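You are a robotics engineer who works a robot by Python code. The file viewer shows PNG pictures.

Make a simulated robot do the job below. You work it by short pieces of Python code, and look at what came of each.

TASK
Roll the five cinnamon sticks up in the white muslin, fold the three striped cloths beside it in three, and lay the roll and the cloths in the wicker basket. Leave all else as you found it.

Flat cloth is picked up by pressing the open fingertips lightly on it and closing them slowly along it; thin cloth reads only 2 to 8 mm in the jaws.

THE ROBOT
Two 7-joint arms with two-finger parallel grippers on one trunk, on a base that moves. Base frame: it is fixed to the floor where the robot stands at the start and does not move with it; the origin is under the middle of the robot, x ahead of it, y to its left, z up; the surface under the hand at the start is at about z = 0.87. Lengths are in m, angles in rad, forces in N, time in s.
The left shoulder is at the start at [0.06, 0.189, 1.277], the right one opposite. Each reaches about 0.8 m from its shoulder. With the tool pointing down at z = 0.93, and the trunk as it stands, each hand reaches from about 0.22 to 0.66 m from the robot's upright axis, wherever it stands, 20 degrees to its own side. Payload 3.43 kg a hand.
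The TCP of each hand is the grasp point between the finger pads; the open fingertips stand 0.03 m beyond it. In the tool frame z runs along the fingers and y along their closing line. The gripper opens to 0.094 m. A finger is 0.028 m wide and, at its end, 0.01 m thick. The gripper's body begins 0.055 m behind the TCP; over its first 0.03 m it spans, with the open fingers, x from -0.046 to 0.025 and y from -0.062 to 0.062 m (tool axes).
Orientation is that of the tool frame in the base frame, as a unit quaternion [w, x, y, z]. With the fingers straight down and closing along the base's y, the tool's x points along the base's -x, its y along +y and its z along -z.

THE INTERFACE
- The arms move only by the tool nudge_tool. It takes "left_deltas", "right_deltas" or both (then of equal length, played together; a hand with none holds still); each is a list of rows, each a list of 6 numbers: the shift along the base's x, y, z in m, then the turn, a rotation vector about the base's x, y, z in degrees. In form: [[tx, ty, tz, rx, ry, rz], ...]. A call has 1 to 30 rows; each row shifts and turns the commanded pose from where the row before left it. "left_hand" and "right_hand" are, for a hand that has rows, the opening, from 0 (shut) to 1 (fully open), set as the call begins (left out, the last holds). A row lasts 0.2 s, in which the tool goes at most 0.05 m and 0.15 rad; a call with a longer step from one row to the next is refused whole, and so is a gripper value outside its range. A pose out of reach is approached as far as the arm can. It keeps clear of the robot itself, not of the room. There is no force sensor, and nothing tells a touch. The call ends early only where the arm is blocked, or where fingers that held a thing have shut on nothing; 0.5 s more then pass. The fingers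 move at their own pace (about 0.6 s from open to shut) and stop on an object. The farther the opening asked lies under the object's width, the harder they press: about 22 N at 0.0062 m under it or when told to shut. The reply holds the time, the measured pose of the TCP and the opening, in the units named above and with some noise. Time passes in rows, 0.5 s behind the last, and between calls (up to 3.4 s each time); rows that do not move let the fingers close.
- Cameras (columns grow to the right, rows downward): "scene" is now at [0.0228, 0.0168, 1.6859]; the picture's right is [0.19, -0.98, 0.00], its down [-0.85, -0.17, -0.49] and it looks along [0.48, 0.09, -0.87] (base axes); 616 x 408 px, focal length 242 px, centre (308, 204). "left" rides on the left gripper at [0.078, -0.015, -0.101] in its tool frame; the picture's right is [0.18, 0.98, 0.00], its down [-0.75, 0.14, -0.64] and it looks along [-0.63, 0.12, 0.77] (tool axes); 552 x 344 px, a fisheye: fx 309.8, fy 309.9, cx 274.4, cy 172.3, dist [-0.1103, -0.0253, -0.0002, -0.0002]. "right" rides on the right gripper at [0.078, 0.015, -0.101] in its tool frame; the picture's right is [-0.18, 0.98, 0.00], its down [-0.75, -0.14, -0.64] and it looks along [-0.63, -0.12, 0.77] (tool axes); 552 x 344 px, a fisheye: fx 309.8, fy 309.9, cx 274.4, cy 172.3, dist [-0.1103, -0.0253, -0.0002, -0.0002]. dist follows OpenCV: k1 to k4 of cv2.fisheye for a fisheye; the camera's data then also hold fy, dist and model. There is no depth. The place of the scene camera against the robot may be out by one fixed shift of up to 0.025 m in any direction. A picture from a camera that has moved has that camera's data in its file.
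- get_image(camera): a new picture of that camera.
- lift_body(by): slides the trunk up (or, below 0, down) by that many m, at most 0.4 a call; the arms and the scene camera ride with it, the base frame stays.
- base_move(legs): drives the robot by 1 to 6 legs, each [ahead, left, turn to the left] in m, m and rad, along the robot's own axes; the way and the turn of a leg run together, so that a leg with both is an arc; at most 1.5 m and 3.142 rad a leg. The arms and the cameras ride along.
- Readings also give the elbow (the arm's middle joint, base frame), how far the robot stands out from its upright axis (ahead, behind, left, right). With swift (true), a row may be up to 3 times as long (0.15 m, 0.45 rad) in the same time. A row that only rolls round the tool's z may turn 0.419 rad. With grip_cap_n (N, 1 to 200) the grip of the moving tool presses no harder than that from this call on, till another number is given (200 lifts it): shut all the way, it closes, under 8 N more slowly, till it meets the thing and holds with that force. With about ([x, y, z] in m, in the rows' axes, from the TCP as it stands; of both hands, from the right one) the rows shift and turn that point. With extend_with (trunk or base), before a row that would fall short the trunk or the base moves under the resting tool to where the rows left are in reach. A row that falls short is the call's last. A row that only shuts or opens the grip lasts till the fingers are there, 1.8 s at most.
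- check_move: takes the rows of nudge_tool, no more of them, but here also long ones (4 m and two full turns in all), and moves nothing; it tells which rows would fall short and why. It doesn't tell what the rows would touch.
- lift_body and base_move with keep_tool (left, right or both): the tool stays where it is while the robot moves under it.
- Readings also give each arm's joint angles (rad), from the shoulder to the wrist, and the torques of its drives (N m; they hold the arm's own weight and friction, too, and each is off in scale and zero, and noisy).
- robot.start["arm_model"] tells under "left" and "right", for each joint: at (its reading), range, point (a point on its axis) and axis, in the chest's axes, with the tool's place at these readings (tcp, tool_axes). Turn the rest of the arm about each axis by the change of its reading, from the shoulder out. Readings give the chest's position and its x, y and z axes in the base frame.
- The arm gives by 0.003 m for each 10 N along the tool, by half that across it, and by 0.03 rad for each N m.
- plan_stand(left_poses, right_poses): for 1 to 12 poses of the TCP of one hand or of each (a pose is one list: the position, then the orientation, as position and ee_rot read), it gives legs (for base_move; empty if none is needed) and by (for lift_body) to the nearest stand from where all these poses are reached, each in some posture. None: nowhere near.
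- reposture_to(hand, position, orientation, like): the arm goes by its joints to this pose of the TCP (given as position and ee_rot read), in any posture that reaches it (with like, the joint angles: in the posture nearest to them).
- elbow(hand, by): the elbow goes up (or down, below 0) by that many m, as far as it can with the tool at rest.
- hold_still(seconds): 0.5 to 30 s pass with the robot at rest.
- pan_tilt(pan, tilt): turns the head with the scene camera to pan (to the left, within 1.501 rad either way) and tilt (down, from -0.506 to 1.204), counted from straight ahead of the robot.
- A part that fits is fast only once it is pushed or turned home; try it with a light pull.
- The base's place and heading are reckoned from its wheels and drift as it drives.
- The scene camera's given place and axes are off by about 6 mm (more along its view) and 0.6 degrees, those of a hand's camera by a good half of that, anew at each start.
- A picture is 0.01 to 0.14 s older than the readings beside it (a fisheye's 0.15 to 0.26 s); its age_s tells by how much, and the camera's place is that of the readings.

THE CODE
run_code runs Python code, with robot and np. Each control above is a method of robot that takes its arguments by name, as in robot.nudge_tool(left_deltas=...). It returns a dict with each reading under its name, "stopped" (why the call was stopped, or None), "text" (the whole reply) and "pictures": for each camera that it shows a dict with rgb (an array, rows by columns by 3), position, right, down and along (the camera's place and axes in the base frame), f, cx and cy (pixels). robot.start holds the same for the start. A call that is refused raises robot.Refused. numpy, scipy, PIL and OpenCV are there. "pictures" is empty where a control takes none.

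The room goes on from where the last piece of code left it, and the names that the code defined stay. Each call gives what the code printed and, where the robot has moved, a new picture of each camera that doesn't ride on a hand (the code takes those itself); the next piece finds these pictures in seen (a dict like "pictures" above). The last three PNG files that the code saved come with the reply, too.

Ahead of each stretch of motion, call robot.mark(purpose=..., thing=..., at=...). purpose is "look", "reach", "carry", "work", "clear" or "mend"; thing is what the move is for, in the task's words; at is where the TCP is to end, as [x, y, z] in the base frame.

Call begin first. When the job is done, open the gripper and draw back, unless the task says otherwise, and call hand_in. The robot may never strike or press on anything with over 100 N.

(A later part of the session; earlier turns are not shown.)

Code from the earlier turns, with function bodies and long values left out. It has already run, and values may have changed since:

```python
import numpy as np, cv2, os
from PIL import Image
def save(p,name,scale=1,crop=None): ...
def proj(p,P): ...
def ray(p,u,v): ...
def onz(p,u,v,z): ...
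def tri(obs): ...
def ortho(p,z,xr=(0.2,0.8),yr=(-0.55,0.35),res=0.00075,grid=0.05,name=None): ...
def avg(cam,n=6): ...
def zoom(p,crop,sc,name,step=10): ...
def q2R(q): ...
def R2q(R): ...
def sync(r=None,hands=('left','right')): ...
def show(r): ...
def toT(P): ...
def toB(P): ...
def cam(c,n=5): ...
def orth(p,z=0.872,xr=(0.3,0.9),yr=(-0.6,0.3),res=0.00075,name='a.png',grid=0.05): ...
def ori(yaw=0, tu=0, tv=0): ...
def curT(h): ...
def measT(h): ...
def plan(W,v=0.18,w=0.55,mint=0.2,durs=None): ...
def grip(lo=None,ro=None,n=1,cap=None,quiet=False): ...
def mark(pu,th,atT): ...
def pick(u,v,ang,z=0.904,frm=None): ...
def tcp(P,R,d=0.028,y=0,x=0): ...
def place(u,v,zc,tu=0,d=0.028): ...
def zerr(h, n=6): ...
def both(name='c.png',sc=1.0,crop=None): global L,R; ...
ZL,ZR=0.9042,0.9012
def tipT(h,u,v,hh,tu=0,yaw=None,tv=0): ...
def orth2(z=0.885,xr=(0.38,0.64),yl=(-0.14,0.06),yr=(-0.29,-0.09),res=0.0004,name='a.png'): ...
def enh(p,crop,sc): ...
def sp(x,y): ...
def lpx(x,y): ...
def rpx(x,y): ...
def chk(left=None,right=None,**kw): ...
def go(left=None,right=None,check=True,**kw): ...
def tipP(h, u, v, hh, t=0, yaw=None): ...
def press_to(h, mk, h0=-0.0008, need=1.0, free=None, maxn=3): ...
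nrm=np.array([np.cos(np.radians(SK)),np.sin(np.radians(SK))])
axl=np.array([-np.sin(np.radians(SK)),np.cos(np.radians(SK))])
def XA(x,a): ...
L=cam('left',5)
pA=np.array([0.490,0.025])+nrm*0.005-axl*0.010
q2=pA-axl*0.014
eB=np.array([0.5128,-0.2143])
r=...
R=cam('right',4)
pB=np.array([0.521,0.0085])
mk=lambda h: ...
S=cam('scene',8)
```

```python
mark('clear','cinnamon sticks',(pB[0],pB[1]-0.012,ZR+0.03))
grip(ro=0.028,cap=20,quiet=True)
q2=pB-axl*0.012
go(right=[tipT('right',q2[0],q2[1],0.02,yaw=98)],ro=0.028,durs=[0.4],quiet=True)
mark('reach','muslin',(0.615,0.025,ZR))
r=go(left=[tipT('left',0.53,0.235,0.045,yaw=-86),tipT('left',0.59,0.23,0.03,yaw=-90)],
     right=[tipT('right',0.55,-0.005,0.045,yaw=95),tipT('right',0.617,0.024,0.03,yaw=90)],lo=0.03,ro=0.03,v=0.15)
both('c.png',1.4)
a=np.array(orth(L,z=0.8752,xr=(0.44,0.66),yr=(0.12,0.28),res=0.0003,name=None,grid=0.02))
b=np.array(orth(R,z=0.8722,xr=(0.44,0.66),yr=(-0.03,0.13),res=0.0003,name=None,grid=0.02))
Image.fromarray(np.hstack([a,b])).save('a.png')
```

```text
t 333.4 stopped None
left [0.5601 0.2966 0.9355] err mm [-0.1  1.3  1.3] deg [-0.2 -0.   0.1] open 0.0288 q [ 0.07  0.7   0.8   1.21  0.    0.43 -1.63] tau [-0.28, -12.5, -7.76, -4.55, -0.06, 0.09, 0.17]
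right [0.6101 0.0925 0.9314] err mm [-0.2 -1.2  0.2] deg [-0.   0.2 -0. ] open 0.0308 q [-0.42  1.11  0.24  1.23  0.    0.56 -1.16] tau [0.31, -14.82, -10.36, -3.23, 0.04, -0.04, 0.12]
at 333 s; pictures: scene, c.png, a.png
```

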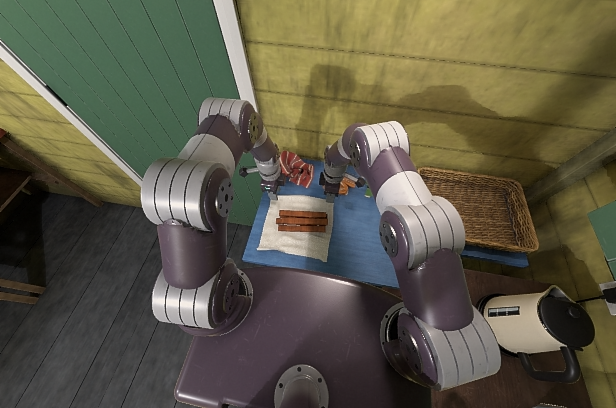

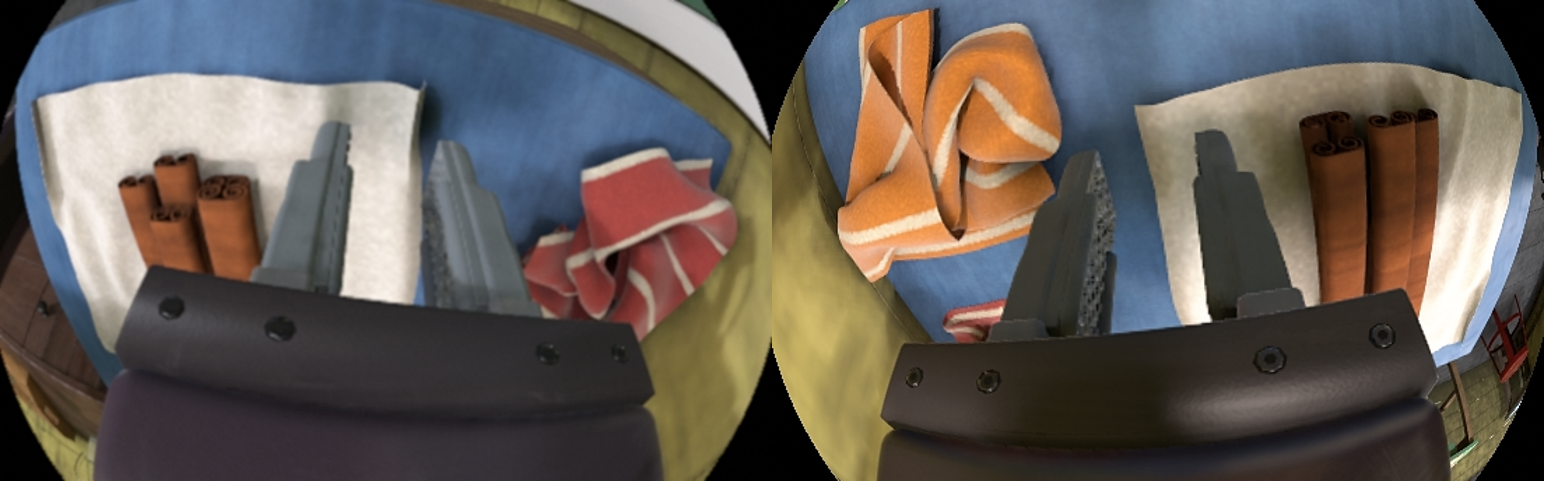

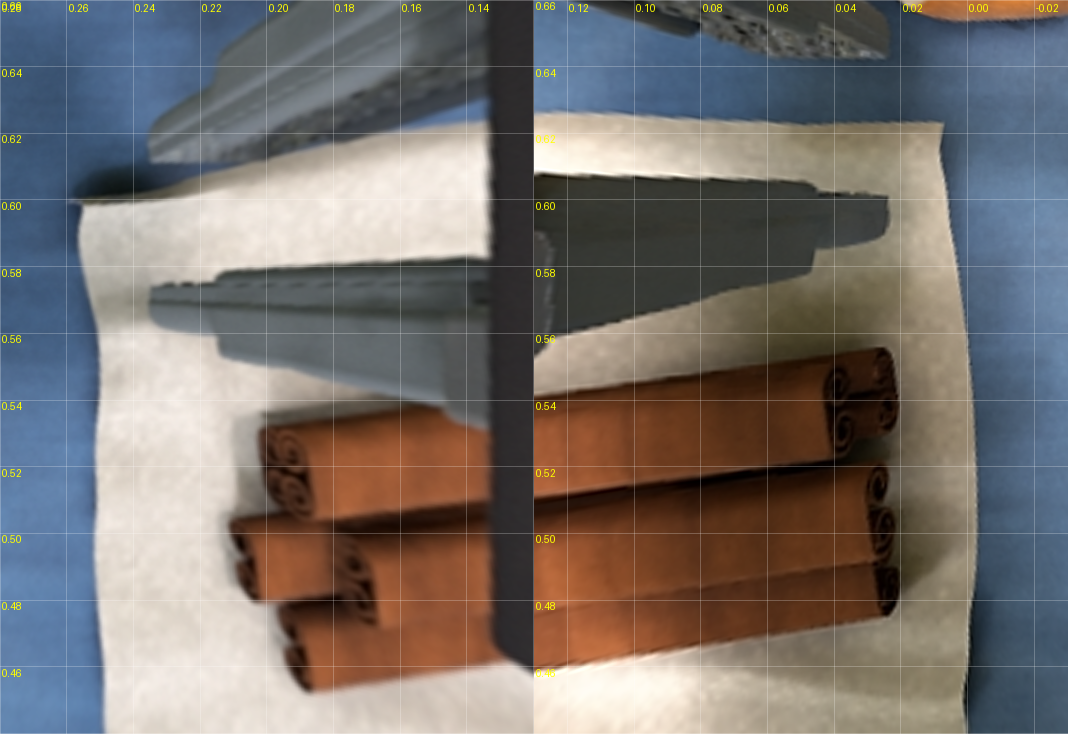

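```python
PL=np.array([0.598,0.228]); PR=np.array([0.6125,0.026]); oL,oR=0.024,0.026
mkL=lambda h: tipT('left',PL[0],PL[1],h,tu=-0.8,yaw=-90+4)
mkR=lambda h: tipT('right',PR[0],PR[1],h,tu=-0.8,yaw=90)
go(left=[mkL(0.018),mkL(0.004)],right=[mkR(0.018),mkR(0.004)],lo=oL,ro=oR,durs=[0.4,0.4],quiet=True)
fL=zerr('left',6); fR=zerr('right',6); print(fL,fR)
go(left=[mkL(-0.0015)],right=[mkR(-0.001)],durs=[0.3],quiet=True)
print(zerr('left',6),zerr('right',6))
both('c.png',1.4)
a=np.array(orth(L,z=0.8752,xr=(0.54,0.66),yr=(0.17,0.28),res=0.0002,name=None,grid=0.01))
b=np.array(orth(R,z=0.8722,xr=(0.54,0.66),yr=(-0.02,0.09),res=0.0002,name=None,grid=0.01))
Image.fromarray(np.hstack([a,b])).save('a.png')
```

```text
[-0.9  0.9  1.9] [1.4 0.5 0.9]
[-0.7  0.8  2.4] [1.4 0.4 1.3]
at 336 s; pictures: scene, c.png, a.png
```

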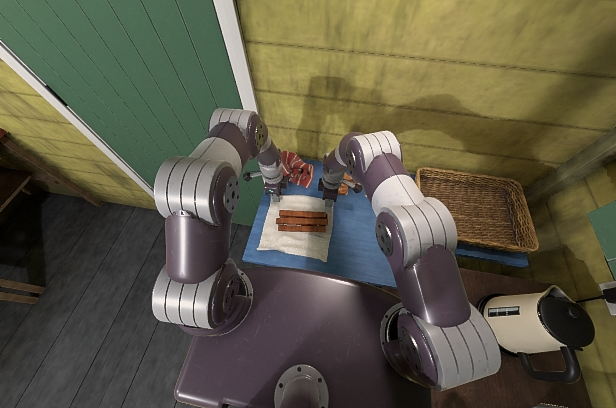

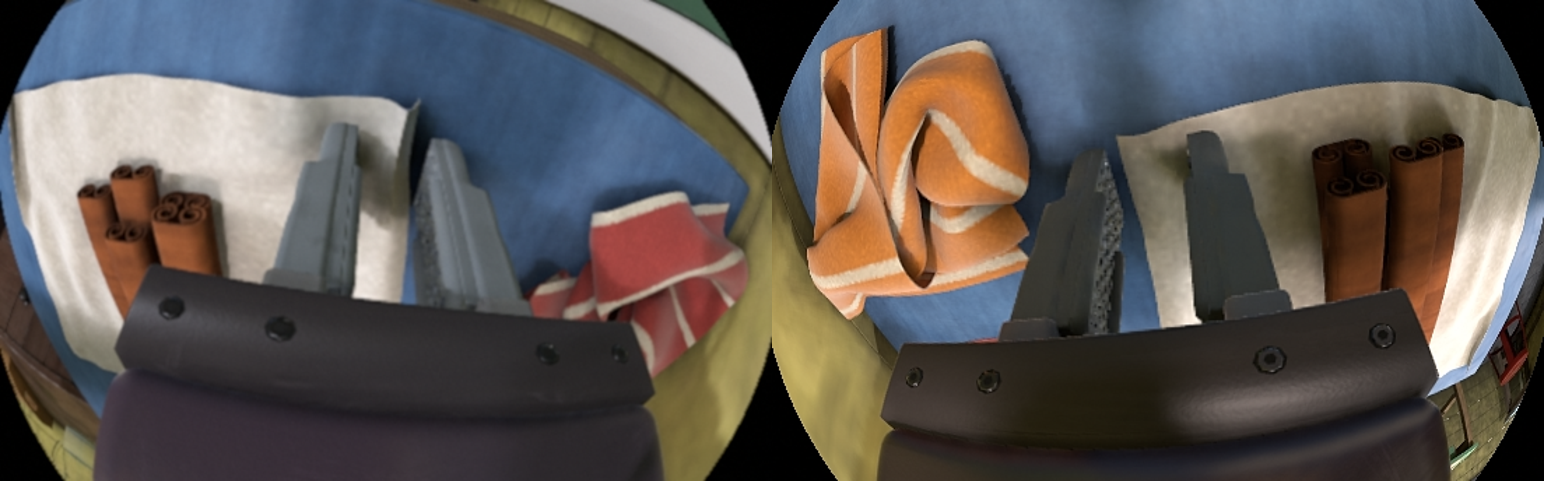

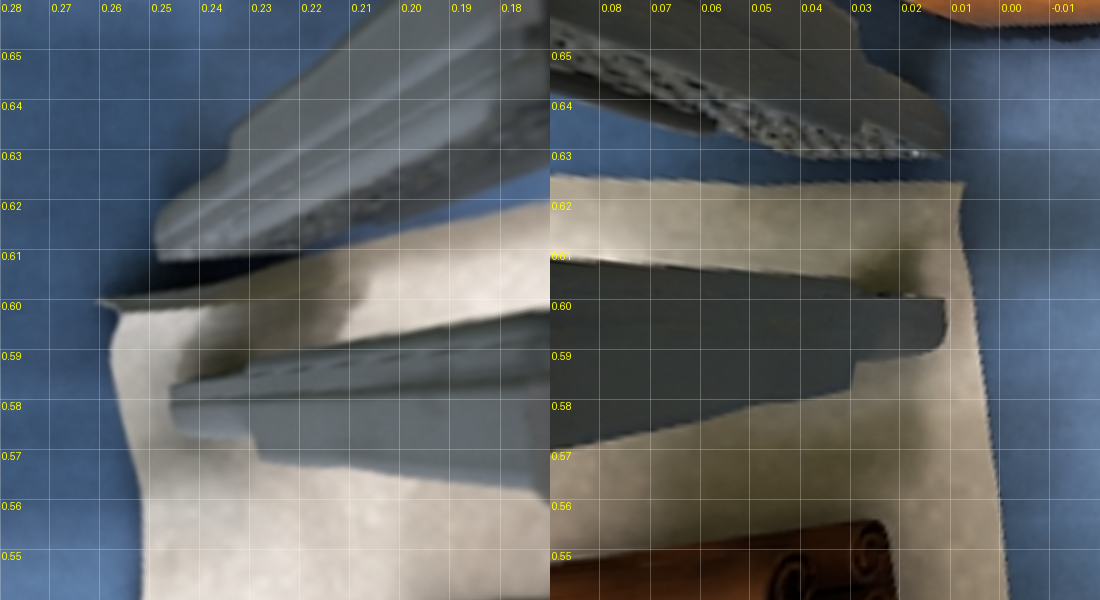

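```python
hL,hR=-0.0026,-0.0022
go(left=[mkL(hL)],right=[mkR(hR)],durs=[0.2],quiet=True)
eL,eR=zerr('left',6),zerr('right',6); print(eL,eR)
if eL[2]-fL[2]<0.8: hL-=0.0008
if eR[2]-fR[2]<0.8: hR-=0.0008
dL=np.array([np.cos(np.radians(4)),np.sin(np.radians(4))])
PL2=PL-dL*0.011; PR2=PR-np.array([0.0125,0])
r=go(left=[tipT('left',PL2[0],PL2[1],hL,tu=-0.8,yaw=-86)],right=[tipT('right',PR2[0],PR2[1],hR,tu=-0.8,yaw=90)],lo=0,ro=0,cap=7,durs=[1.4])
both('c.png',1.4)
```

```text
[-1.3  1.   3.5] [1.3 0.7 2.3]
t 338.1 stopped None
left [0.5572 0.2932 0.9047] err mm [-0.7  0.9  3.1] deg [-0.1  0.1  0.2] open 0.002 q [ 0.06  0.81  0.79  1.15  0.    0.41 -1.55] tau [-0.5, -12.15, -6.06, -3.44, -0.04, 0.15, 0.2]
right [0.5935 0.0928 0.9004] err mm [-0.1 -1.   1.4] deg [-0.1  0.3 -0.1] open 0.0018 q [-0.44  1.16  0.27  1.22  0.02  0.51 -1.15] tau [-0.01, -13.16, -9.06, -2.3, 0.06, 0.21, 0.14]
at 338 s; pictures: scene, c.png
```

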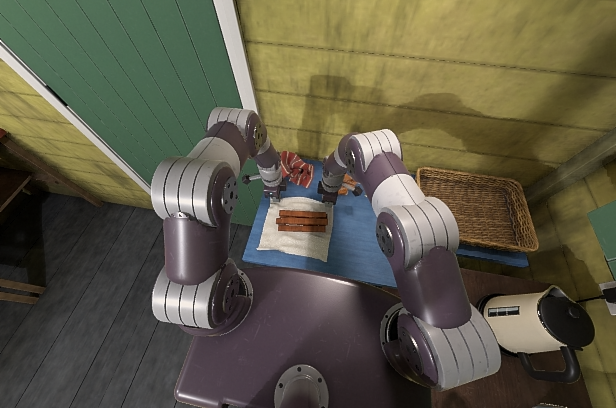

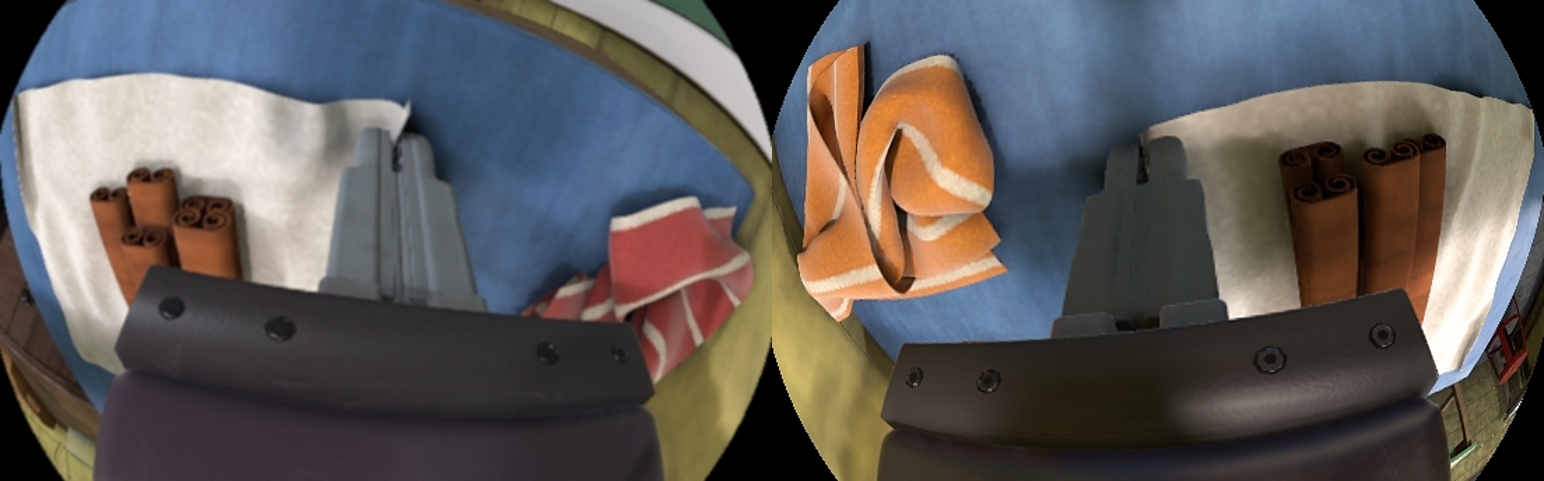

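```python
def arc(hand,P0,r0,pts,tus,yaws,dz=0):
    out=[]
    for (x,z),t,y in zip(pts,tus,yaws):
        q=np.array(P0)+nrm*(x-r0)/1000
        out.append(tipT(hand,q[0],q[1],z/1000+dz,tu=t,yaw=y))
    return out
tus=[0,2,5,8,12,15]
aL=arc('left',PL2,55.6,[(50,22),(37,41),(19,53),(0,56),(-20,48),(-30,35)],tus,np.linspace(-86,-79,6),-0.0015)
aR=arc('right',PR2,43.5,[(39,17),(28,32),(14,41),(0,43),(-12,39),(-17,33)],tus,np.linspace(91,99,6),-0.0005)
mark('work','muslin',(0.54,0.017,ZR+0.033))
r=go(left=aL,right=aR,lo=0,ro=0,cap=15,durs=[0.4]*6)
both('c.png',1.4)
S=cam('scene',8); orth(S,z=0.895,xr=(0.34,0.66),yr=(-0.05,0.30),res=0.0004,name='b.png',grid=0.02)
```

```text
t 342.1 stopped None
left [0.4669 0.2694 0.9384] err mm [-0.4  0.9  1.7] deg [0.4 0.5 0.3] open 0.002 q [ 0.03  0.22  1.32  1.49  0.03 -0.14 -1.43] tau [-0.08, -8.68, -6.56, -3.45, -0.08, -0.25, 0.16]
right [0.5268 0.076  0.9329] err mm [-0.4 -0.7  0.2] deg [-0.   0.5 -0.3] open 0.002 q [-0.56  0.53  1.03  1.28 -0.97  0.16 -0.22] tau [0.47, -10.97, -9.51, -3.12, -0.06, 0.02, 0.2]
at 342 s; pictures: scene, c.png, b.png
```

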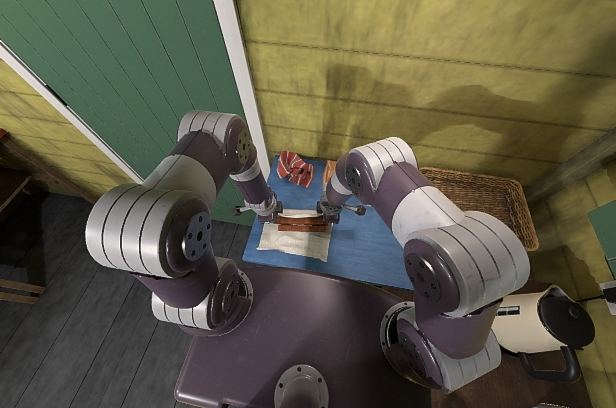

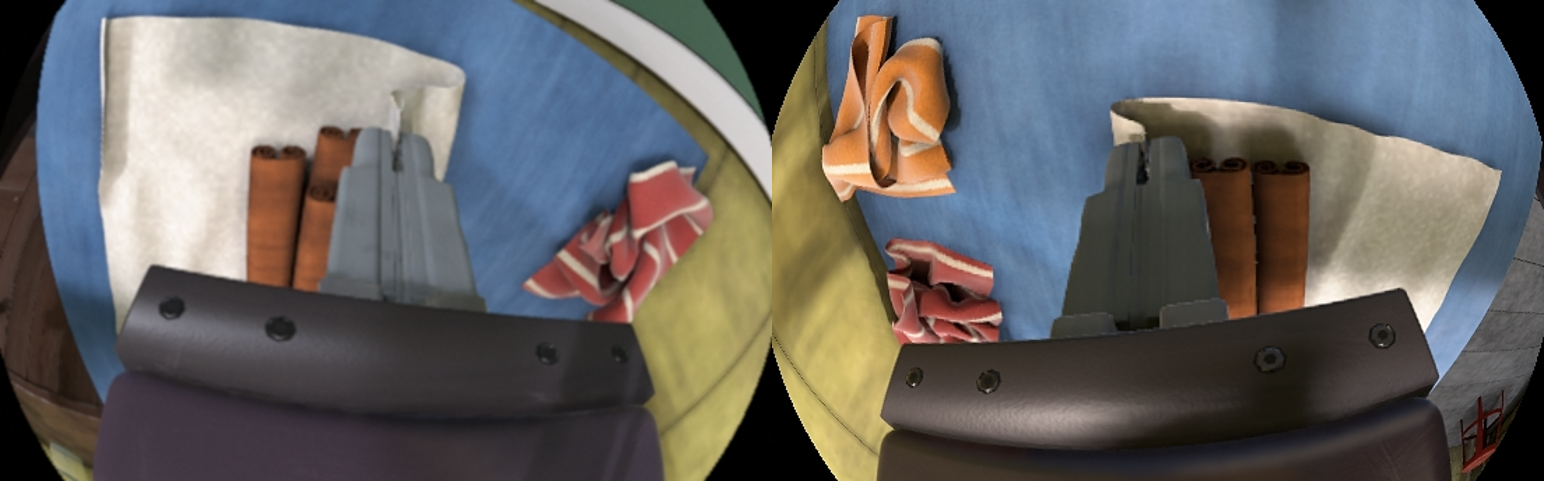

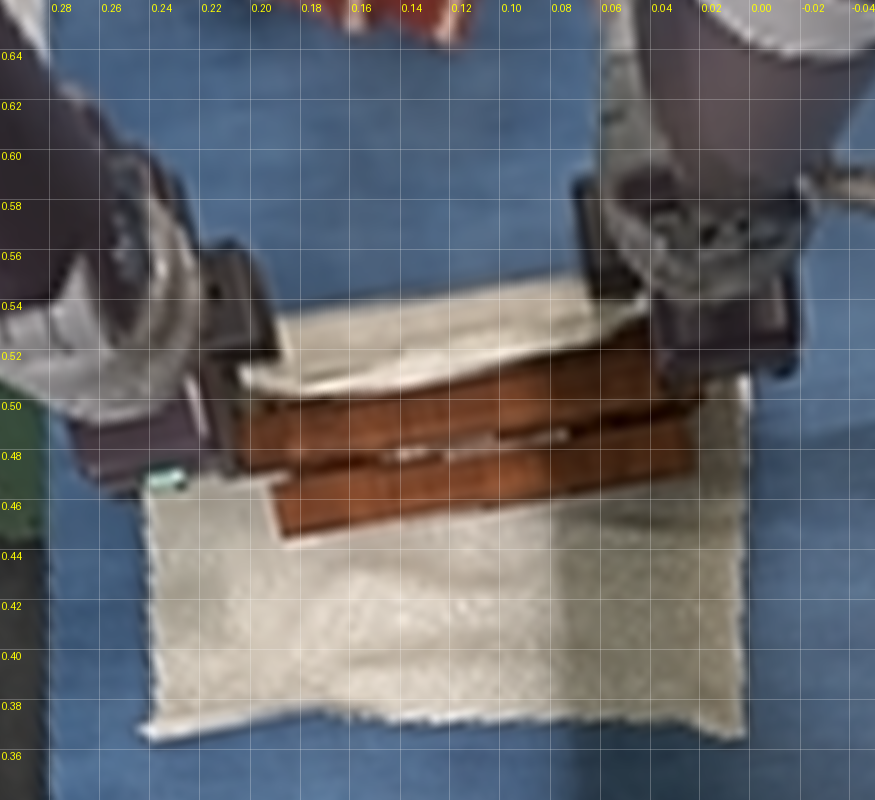

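```python
aL=arc('left',PL2,55.6,[(-36,34)],[15],[-79],-0.0015); aR=arc('right',PR2,43.5,[(-22,33)],[15],[99],-0.0005)
go(left=aL,right=aR,durs=[0.4],quiet=True)
aL=arc('left',PL2,55.6,[(-45,33),(-70,31)],[8,0],[-80,-81],-0.0015); aR=arc('right',PR2,43.5,[(-31,33.5),(-55,32)],[8,0],[99,99],-0.0005)
r=go(left=aL,right=aR,lo=0.018,ro=0.018,cap=20,durs=[0.6,0.8])
both('c.png',1.4)
S=cam('scene',8); orth(S,z=0.895,xr=(0.34,0.66),yr=(-0.05,0.30),res=0.0004,name='b.png',grid=0.02)
```

```text
t 346.0 stopped None
left [0.4342 0.2615 0.9353] err mm [-2.3  2.8  1.6] deg [0.4 0.3 0.3] open 0.0178 q [ 0.02  0.32  1.17  1.52 -0.05  0.13 -1.37] tau [0.11, -8.56, -6.48, -3.08, 0.01, 0.1, 0.09]
right [0.4973 0.0667 0.9328] err mm [-1.  -0.7  0.1] deg [ 0.1  0.3 -0.1] open 0.0178 q [-0.52  1.    0.14  1.84  0.02  0.17 -1.24] tau [0.42, -12.48, -8.18, -1.98, -0.01, 0.06, 0.12]
at 346 s; pictures: scene, c.png, b.png
```

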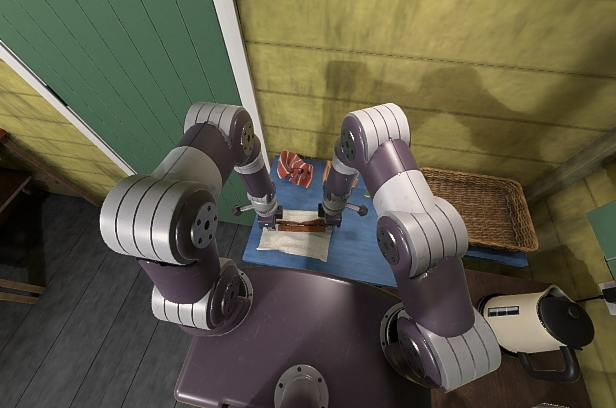

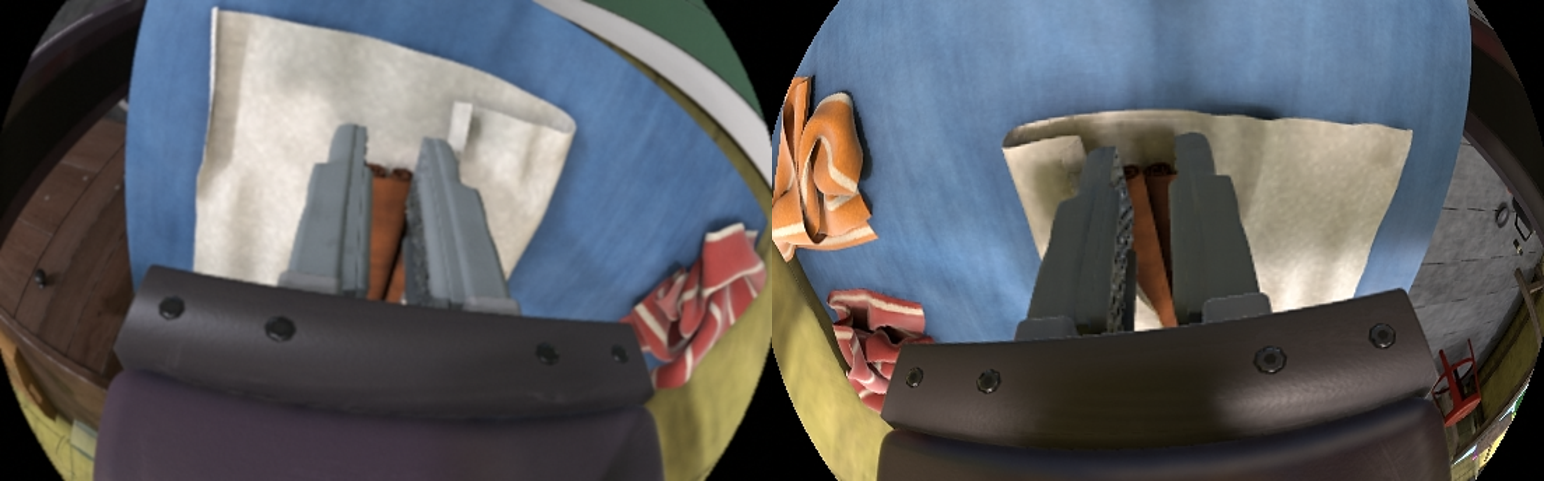

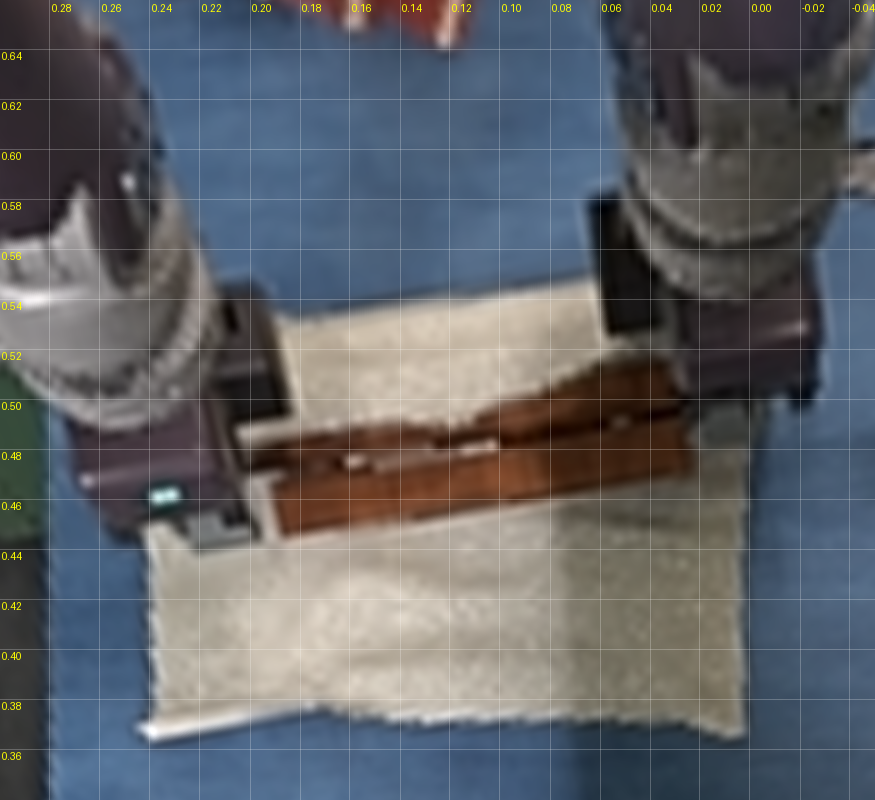

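```python
mark('reach','muslin',(0.39,0.02,ZR))
r=go(left=[tipT('left',0.425,0.22,0.036,yaw=-85),tipT('left',0.388,0.226,0.025,yaw=-90)],
     right=[tipT('right',0.45,0.012,0.038,yaw=95),tipT('right',0.39,0.02,0.025,yaw=90)],lo=0.025,ro=0.026,cap=20,v=0.15)
both('c.png',1.4)
a=np.array(orth(L,z=0.8752,xr=(0.34,0.58),yr=(0.12,0.28),res=0.0003,name=None,grid=0.02))
b=np.array(orth(R,z=0.8722,xr=(0.34,0.58),yr=(-0.03,0.13),res=0.0003,name=None,grid=0.02))
Image.fromarray(np.hstack([a,b])).save('a.png')
```

```text
t 347.4 stopped None
left [0.358  0.2718 0.9309] err mm [-1.9  3.3  1.7] deg [0.5 0.  0.3] open 0.0248 q [ 0.1   0.    1.54  1.56 -0.23  0.04 -1.43] tau [-0.33, -5.69, -6.22, -2.74, 0.05, 0.15, 0.19]
right [0.3854 0.0633 0.9265] err mm [ 0.2 -0.7  0.3] deg [ 0.1  0.3 -0. ] open 0.0259 q [-0.73  0.84  0.39  2.02 -0.05 -0.11 -0.8 ] tau [0.55, -9.93, -7.18, 0.12, 0.06, 0.06, 0.09]
at 347 s; pictures: scene, c.png, a.png
```

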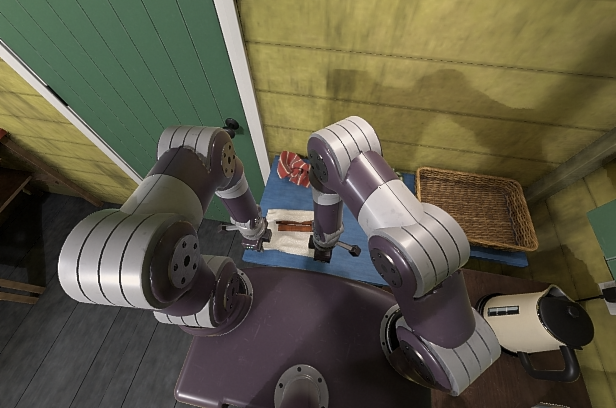

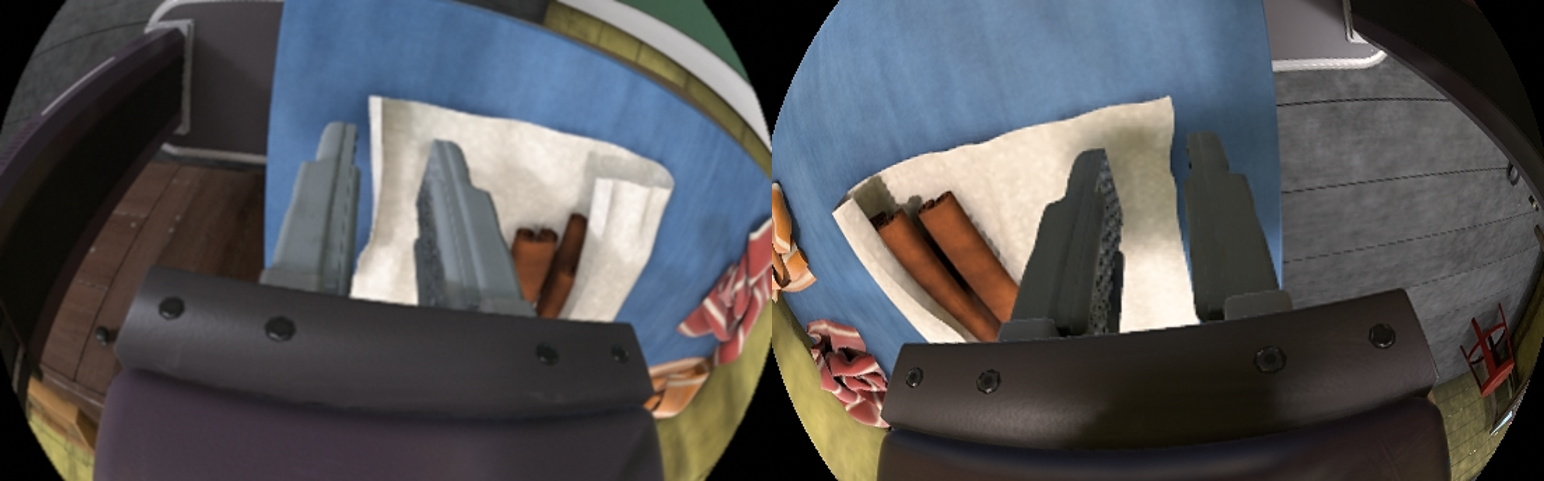

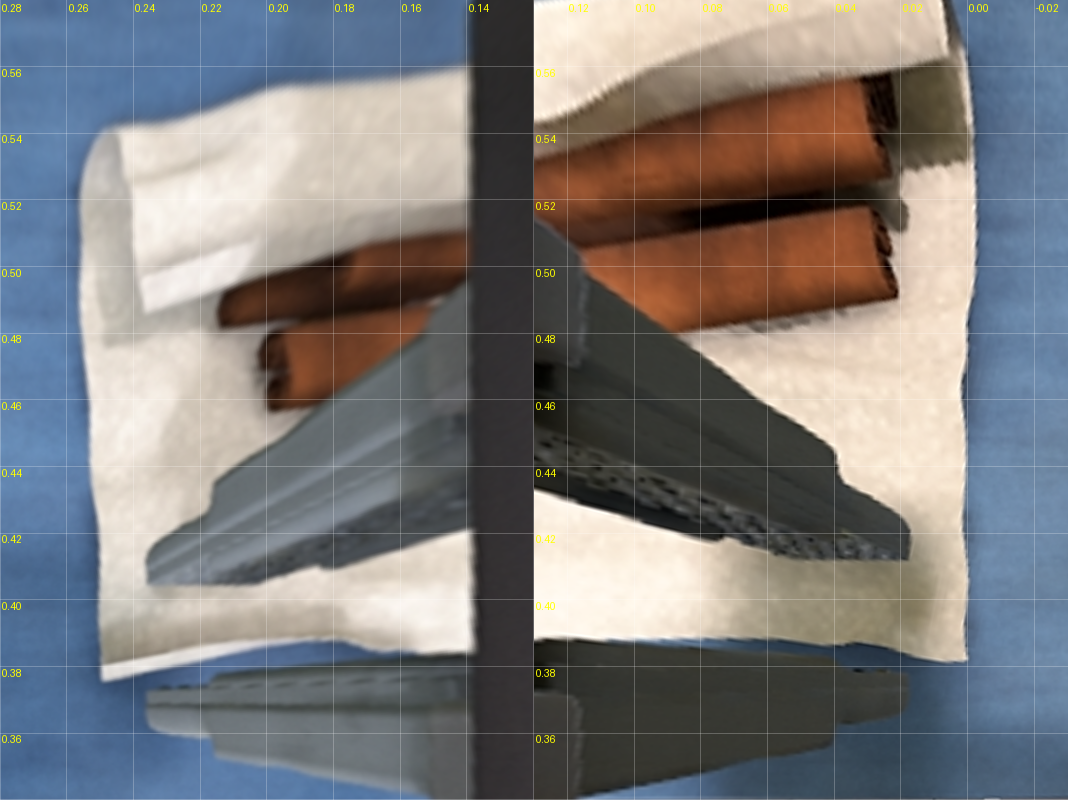

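```python
PL=np.array([0.3885,0.226]); PR=np.array([0.3925,0.021]); yL,yR=-84,86
mkL=lambda h: tipT('left',PL[0],PL[1],h,tu=0.8,yaw=yL)
mkR=lambda h: tipT('right',PR[0],PR[1],h,tu=0.0,yaw=yR)
go(left=[mkL(0.014),mkL(0.004)],right=[mkR(0.014),mkR(0.004)],durs=[0.4,0.3],quiet=True)
fL=zerr('left',6); fR=zerr('right',6); print(fL,fR)
hL,hR=-0.002,-0.0015
go(left=[mkL(hL)],right=[mkR(hR)],durs=[0.3])
print(zerr('left',6),zerr('right',6))
both('c.png',1.4)
a=np.array(orth(L,z=0.8752,xr=(0.34,0.46),yr=(0.17,0.28),res=0.0002,name=None,grid=0.01))
b=np.array(orth(R,z=0.8722,xr=(0.34,0.46),yr=(-0.02,0.09),res=0.0002,name=None,grid=0.01))
Image.fromarray(np.hstack([a,b])).save('a.png')
```

```text
[-1.9  2.7  2.7] [ 1.6 -0.   0.7]
t 349.2 stopped None
left [0.3584 0.2714 0.9039] err mm [-1.6  2.9  1.7] deg [0.5 0.3 0.2] open 0.0248 q [ 0.1   0.04  1.68  1.38 -0.27  0.03 -1.29] tau [0.03, -5.94, -5.41, -2.83, 0.0, 0.03, 0.15]
right [0.3871 0.0647 0.901 ] err mm [-0.5 -0.6  1.3] deg [-0.  -0.  -0.1] open 0.0257 q [-0.74  0.92  0.41  1.96 -0.   -0.14 -0.77] tau [-0.05, -9.17, -6.18, -0.57, -0.03, -0.04, 0.19]
[-1.9  2.   2.7] [1.2 0.4 2.1]
at 349 s; pictures: scene, c.png, a.png
```

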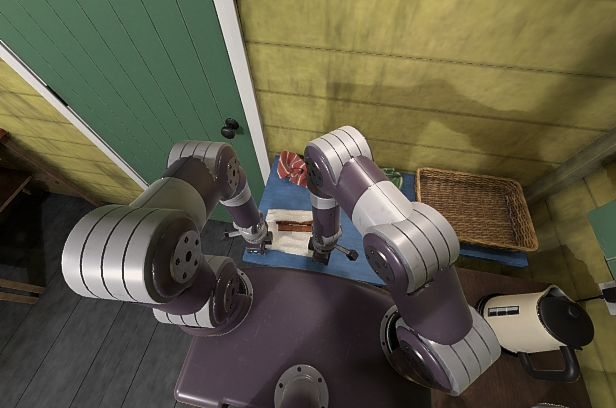

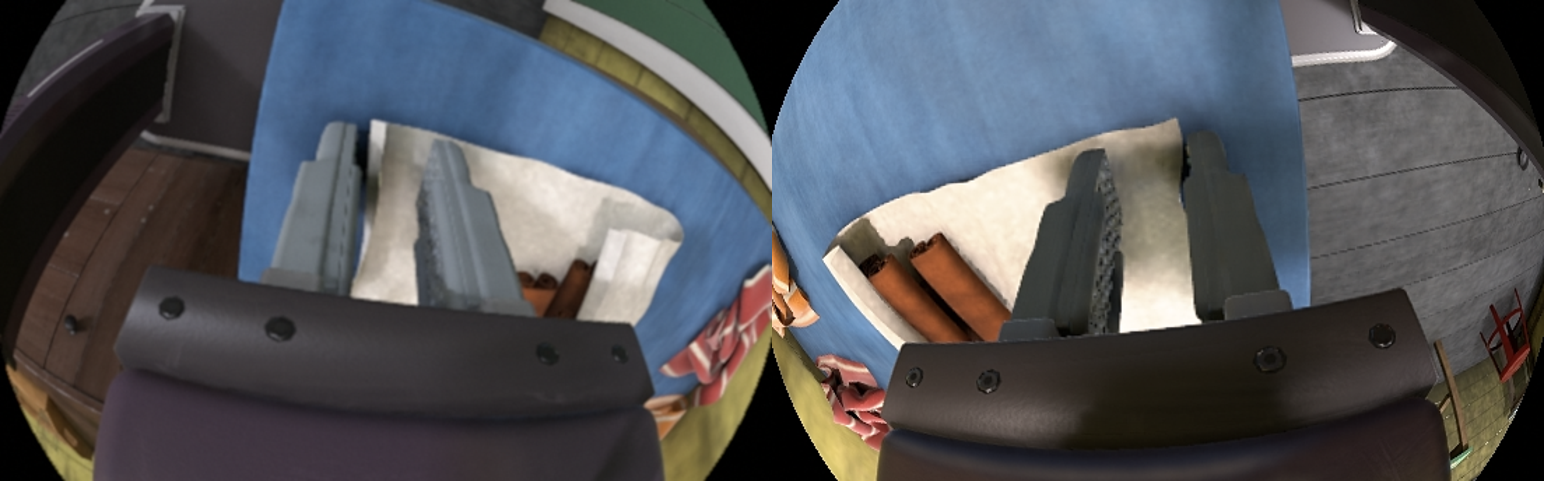

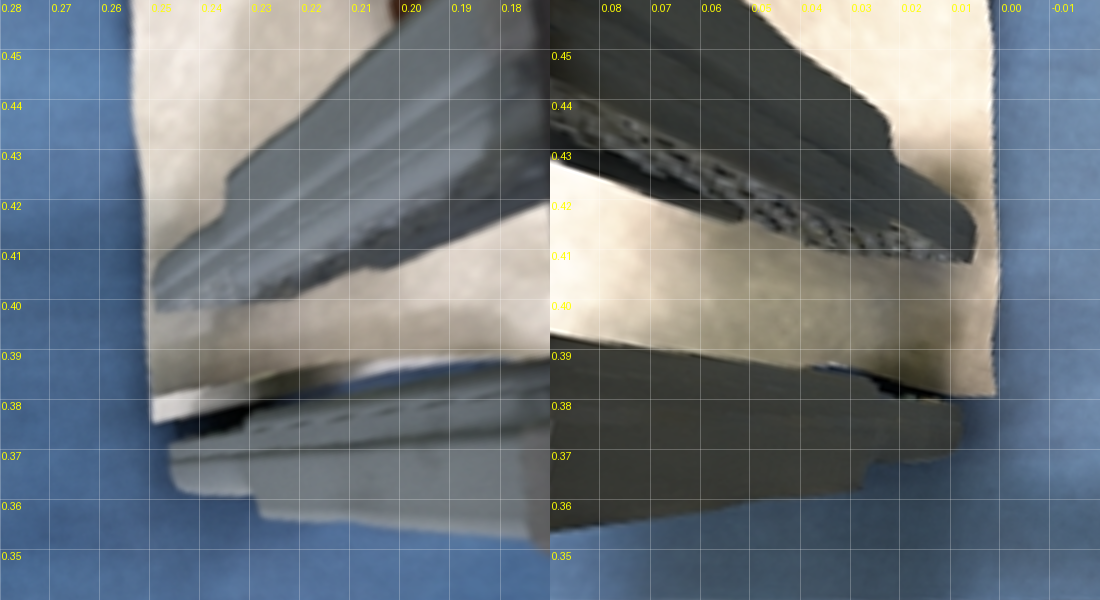

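```python
hL=-0.0036
go(left=[mkL(hL)],durs=[0.2],quiet=True)
eL=zerr('left',6); print(eL)
if eL[2]-fL[2]<0.5:
    hL-=0.001; go(left=[mkL(hL)],durs=[0.2],quiet=True); print(zerr('left',6))
dv=lambda y: np.array([np.cos(np.radians(y)),np.sin(np.radians(y))])
PL2=PL+dv(yL+90)*0.0115; PR2=PR+dv(yR-90)*0.012
r=go(left=[tipT('left',PL2[0],PL2[1],hL,tu=0.8,yaw=yL)],right=[tipT('right',PR2[0],PR2[1],hR-0.0002,tu=0,yaw=yR)],lo=0,ro=0,cap=7,durs=[1.4])
both('c.png',1.4)
```

```text
[-2.5  2.5  3. ]
[-2.9  2.3  3.9]
t 352.7 stopped None
left [0.3687 0.2736 0.9029] err mm [-2.5  2.6  3.3] deg [0.4 0.1 0.3] open 0.002 q [ 0.11  0.12  1.6   1.39 -0.28  0.02 -1.28] tau [-0.15, -5.03, -4.85, -2.39, 0.04, 0.08, 0.16]
right [0.3986 0.0648 0.9009] err mm [-1.  -1.   1.4] deg [-0.   0.2 -0.2] open 0.0076 q [-0.7   0.92  0.4   1.93 -0.02 -0.1  -0.78] tau [0.03, -9.73, -6.49, -0.47, -0.06, -0.14, 0.13]
at 353 s; pictures: scene, c.png
```

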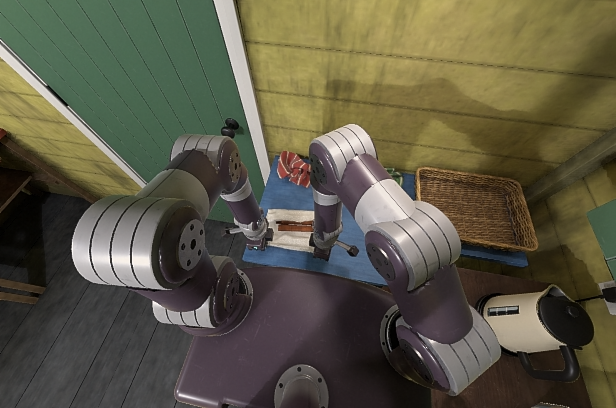

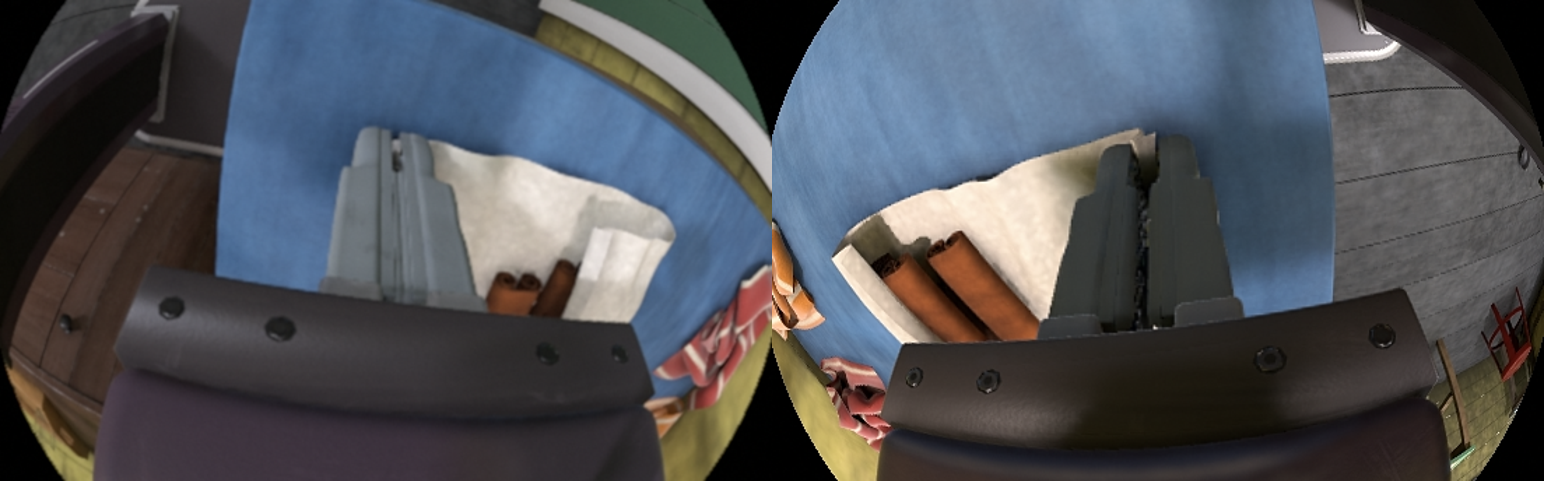

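```python
r=grip(lo=0,ro=0,cap=15,n=1)
both('c.png',1.4)
```

```text
t 353.4 stopped None
left [0.3689 0.2738 0.9029] err mm [-2.3  2.8  3.3] deg [0.3 0.2 0.3] open 0.002 q [ 0.11  0.13  1.58  1.4  -0.28  0.01 -1.28] tau [0.29, -5.31, -5.26, -2.72, -0.03, -0.15, 0.16]
right [0.3988 0.0649 0.9008] err mm [-0.8 -0.9  1.3] deg [-0.   0.2 -0.2] open 0.002 q [-0.7   0.92  0.4   1.93 -0.01 -0.1  -0.79] tau [0.64, -9.41, -5.89, 0.11, -0.02, 0.15, 0.23]
at 353 s; pictures: scene, c.png
```

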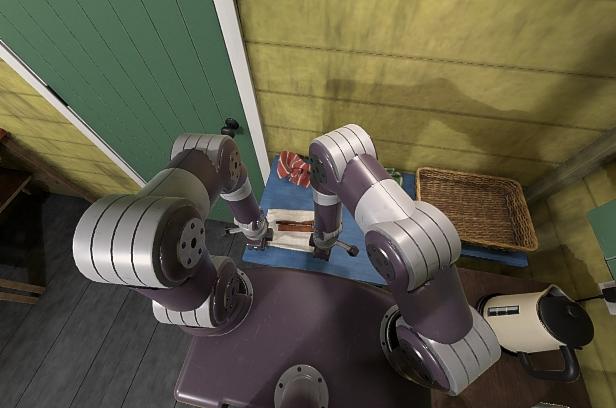

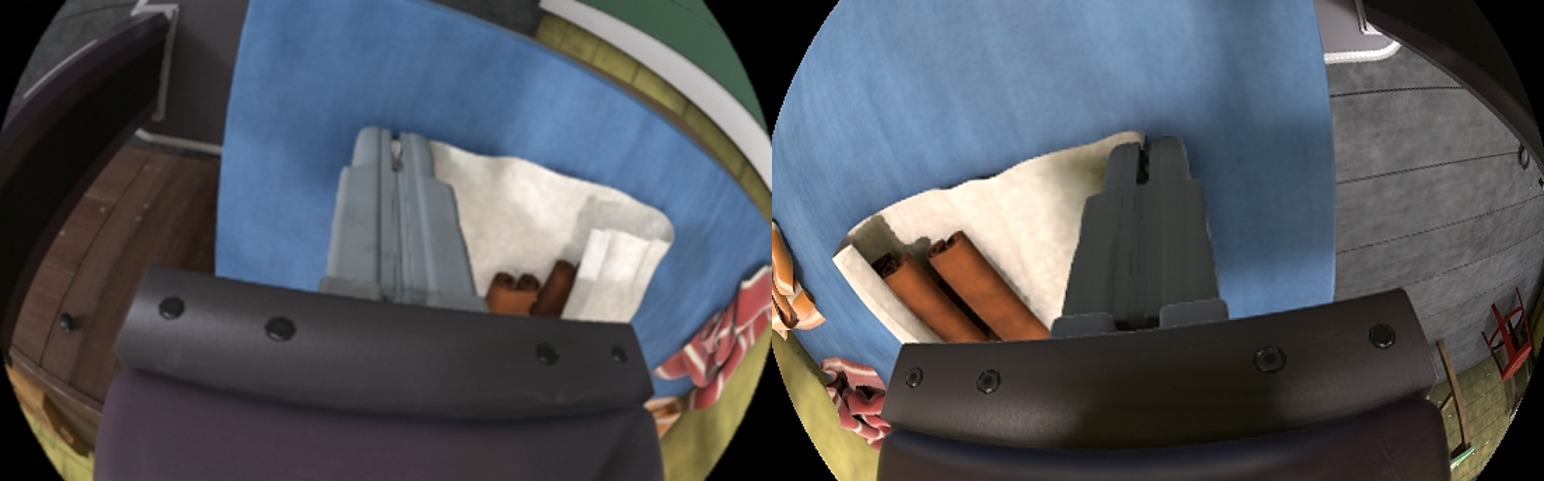

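```python
neg=lambda pts:[(-x,z) for x,z in pts]
aL=arc('left',PL2,-50,neg([(48,12),(42,27),(28,46),(12,57),(-2,64.5),(-14,66)]),[0]*6,np.linspace(-84,-78,6),-0.002)
aR=arc('right',PR2,-79,neg([(76,18),(67,42),(44.5,69),(22,84),(3,93),(-16,95)]),[0]*6,np.linspace(87,97,6),-0.0005)
mark('work','muslin',(0.57,0.047,ZR+0.03))
r=go(left=aL,right=aR,durs=[0.3,0.4,0.4,0.4,0.4,0.4])
both('c.png',1.4)
S=cam('scene',8); zoom(S,(245,180,345,270),10,'s.png',step=10)
```

```text
t 356.3 stopped None
left [0.4313 0.2906 0.9687] err mm [-2.   2.5  0.5] deg [0.1 0.3 0.1] open 0.0018 q [ 0.12  0.4   0.83  1.82 -0.04  0.1  -1.43] tau [0.85, -9.25, -6.43, -2.76, -0.04, 0.05, 0.18]
right [0.4907 0.09   0.9962] err mm [-0.4 -1.2  0.5] deg [-0.1  0.5 -0.3] open 0.002 q [-0.58  0.78  0.19  1.85  0.01  0.32 -1.13] tau [0.32, -11.55, -8.48, -1.69, -0.08, 0.08, 0.21]
at 356 s; pictures: scene, c.png, s.png
```

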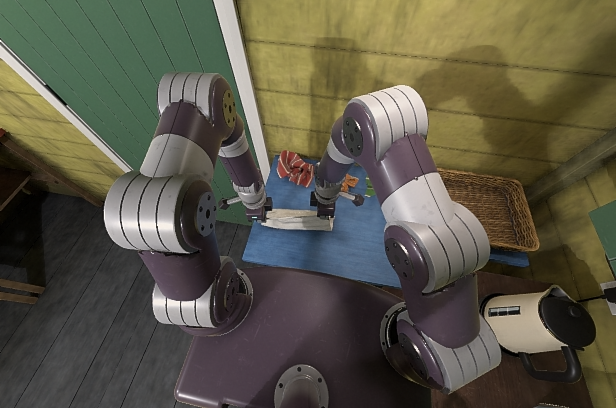

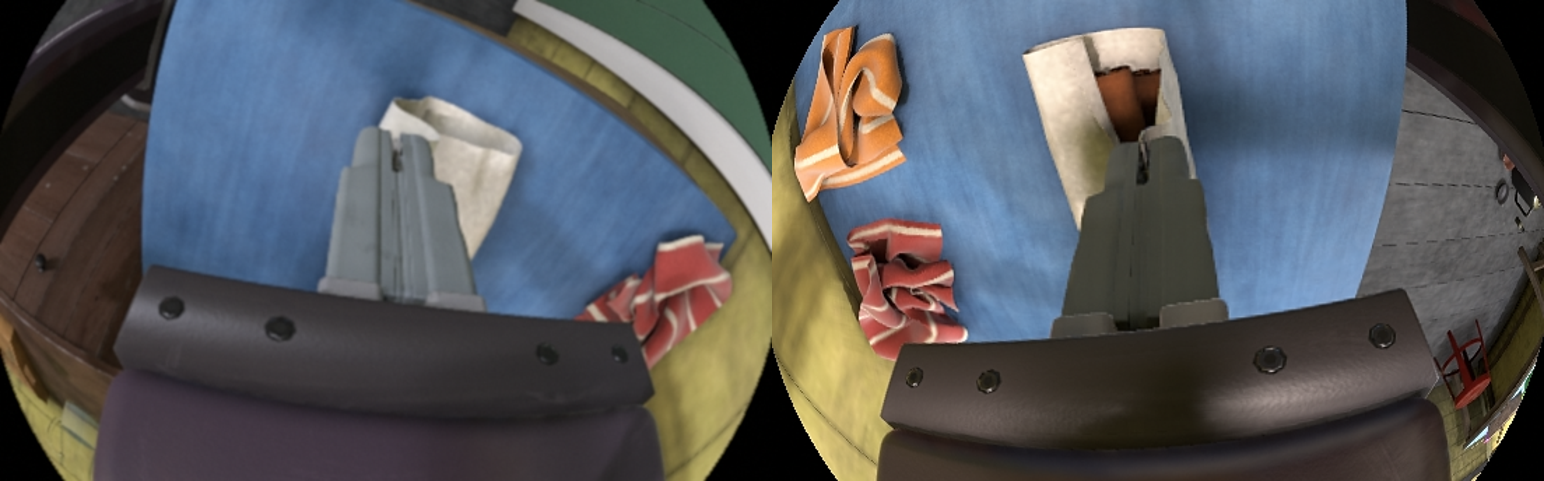

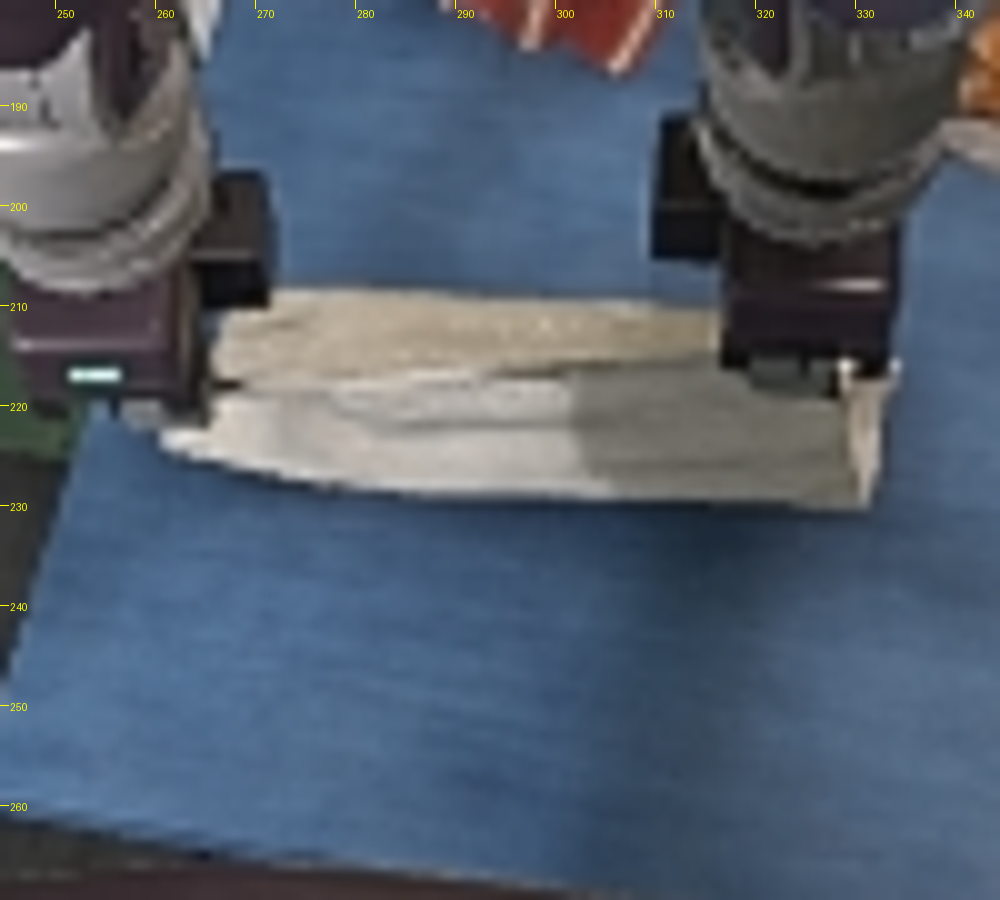

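```python
R=cam('right',8); L=cam('left',8)
p=dict(R); p['rgb']=np.clip((R['rgb']/255.)**0.7*255,0,255).astype(np.uint8)
zoom(p,(170,10,320,130),7,'a.png',step=10)
orth(R,z=0.88,xr=(0.46,0.60),yr=(-0.03,0.12),res=0.00016,name='b.png',grid=0.01)
zoom(L,(250,55,390,190),7,'c.png',step=10)
```

```text
at 356 s; pictures: a.png, b.png, c.png
```

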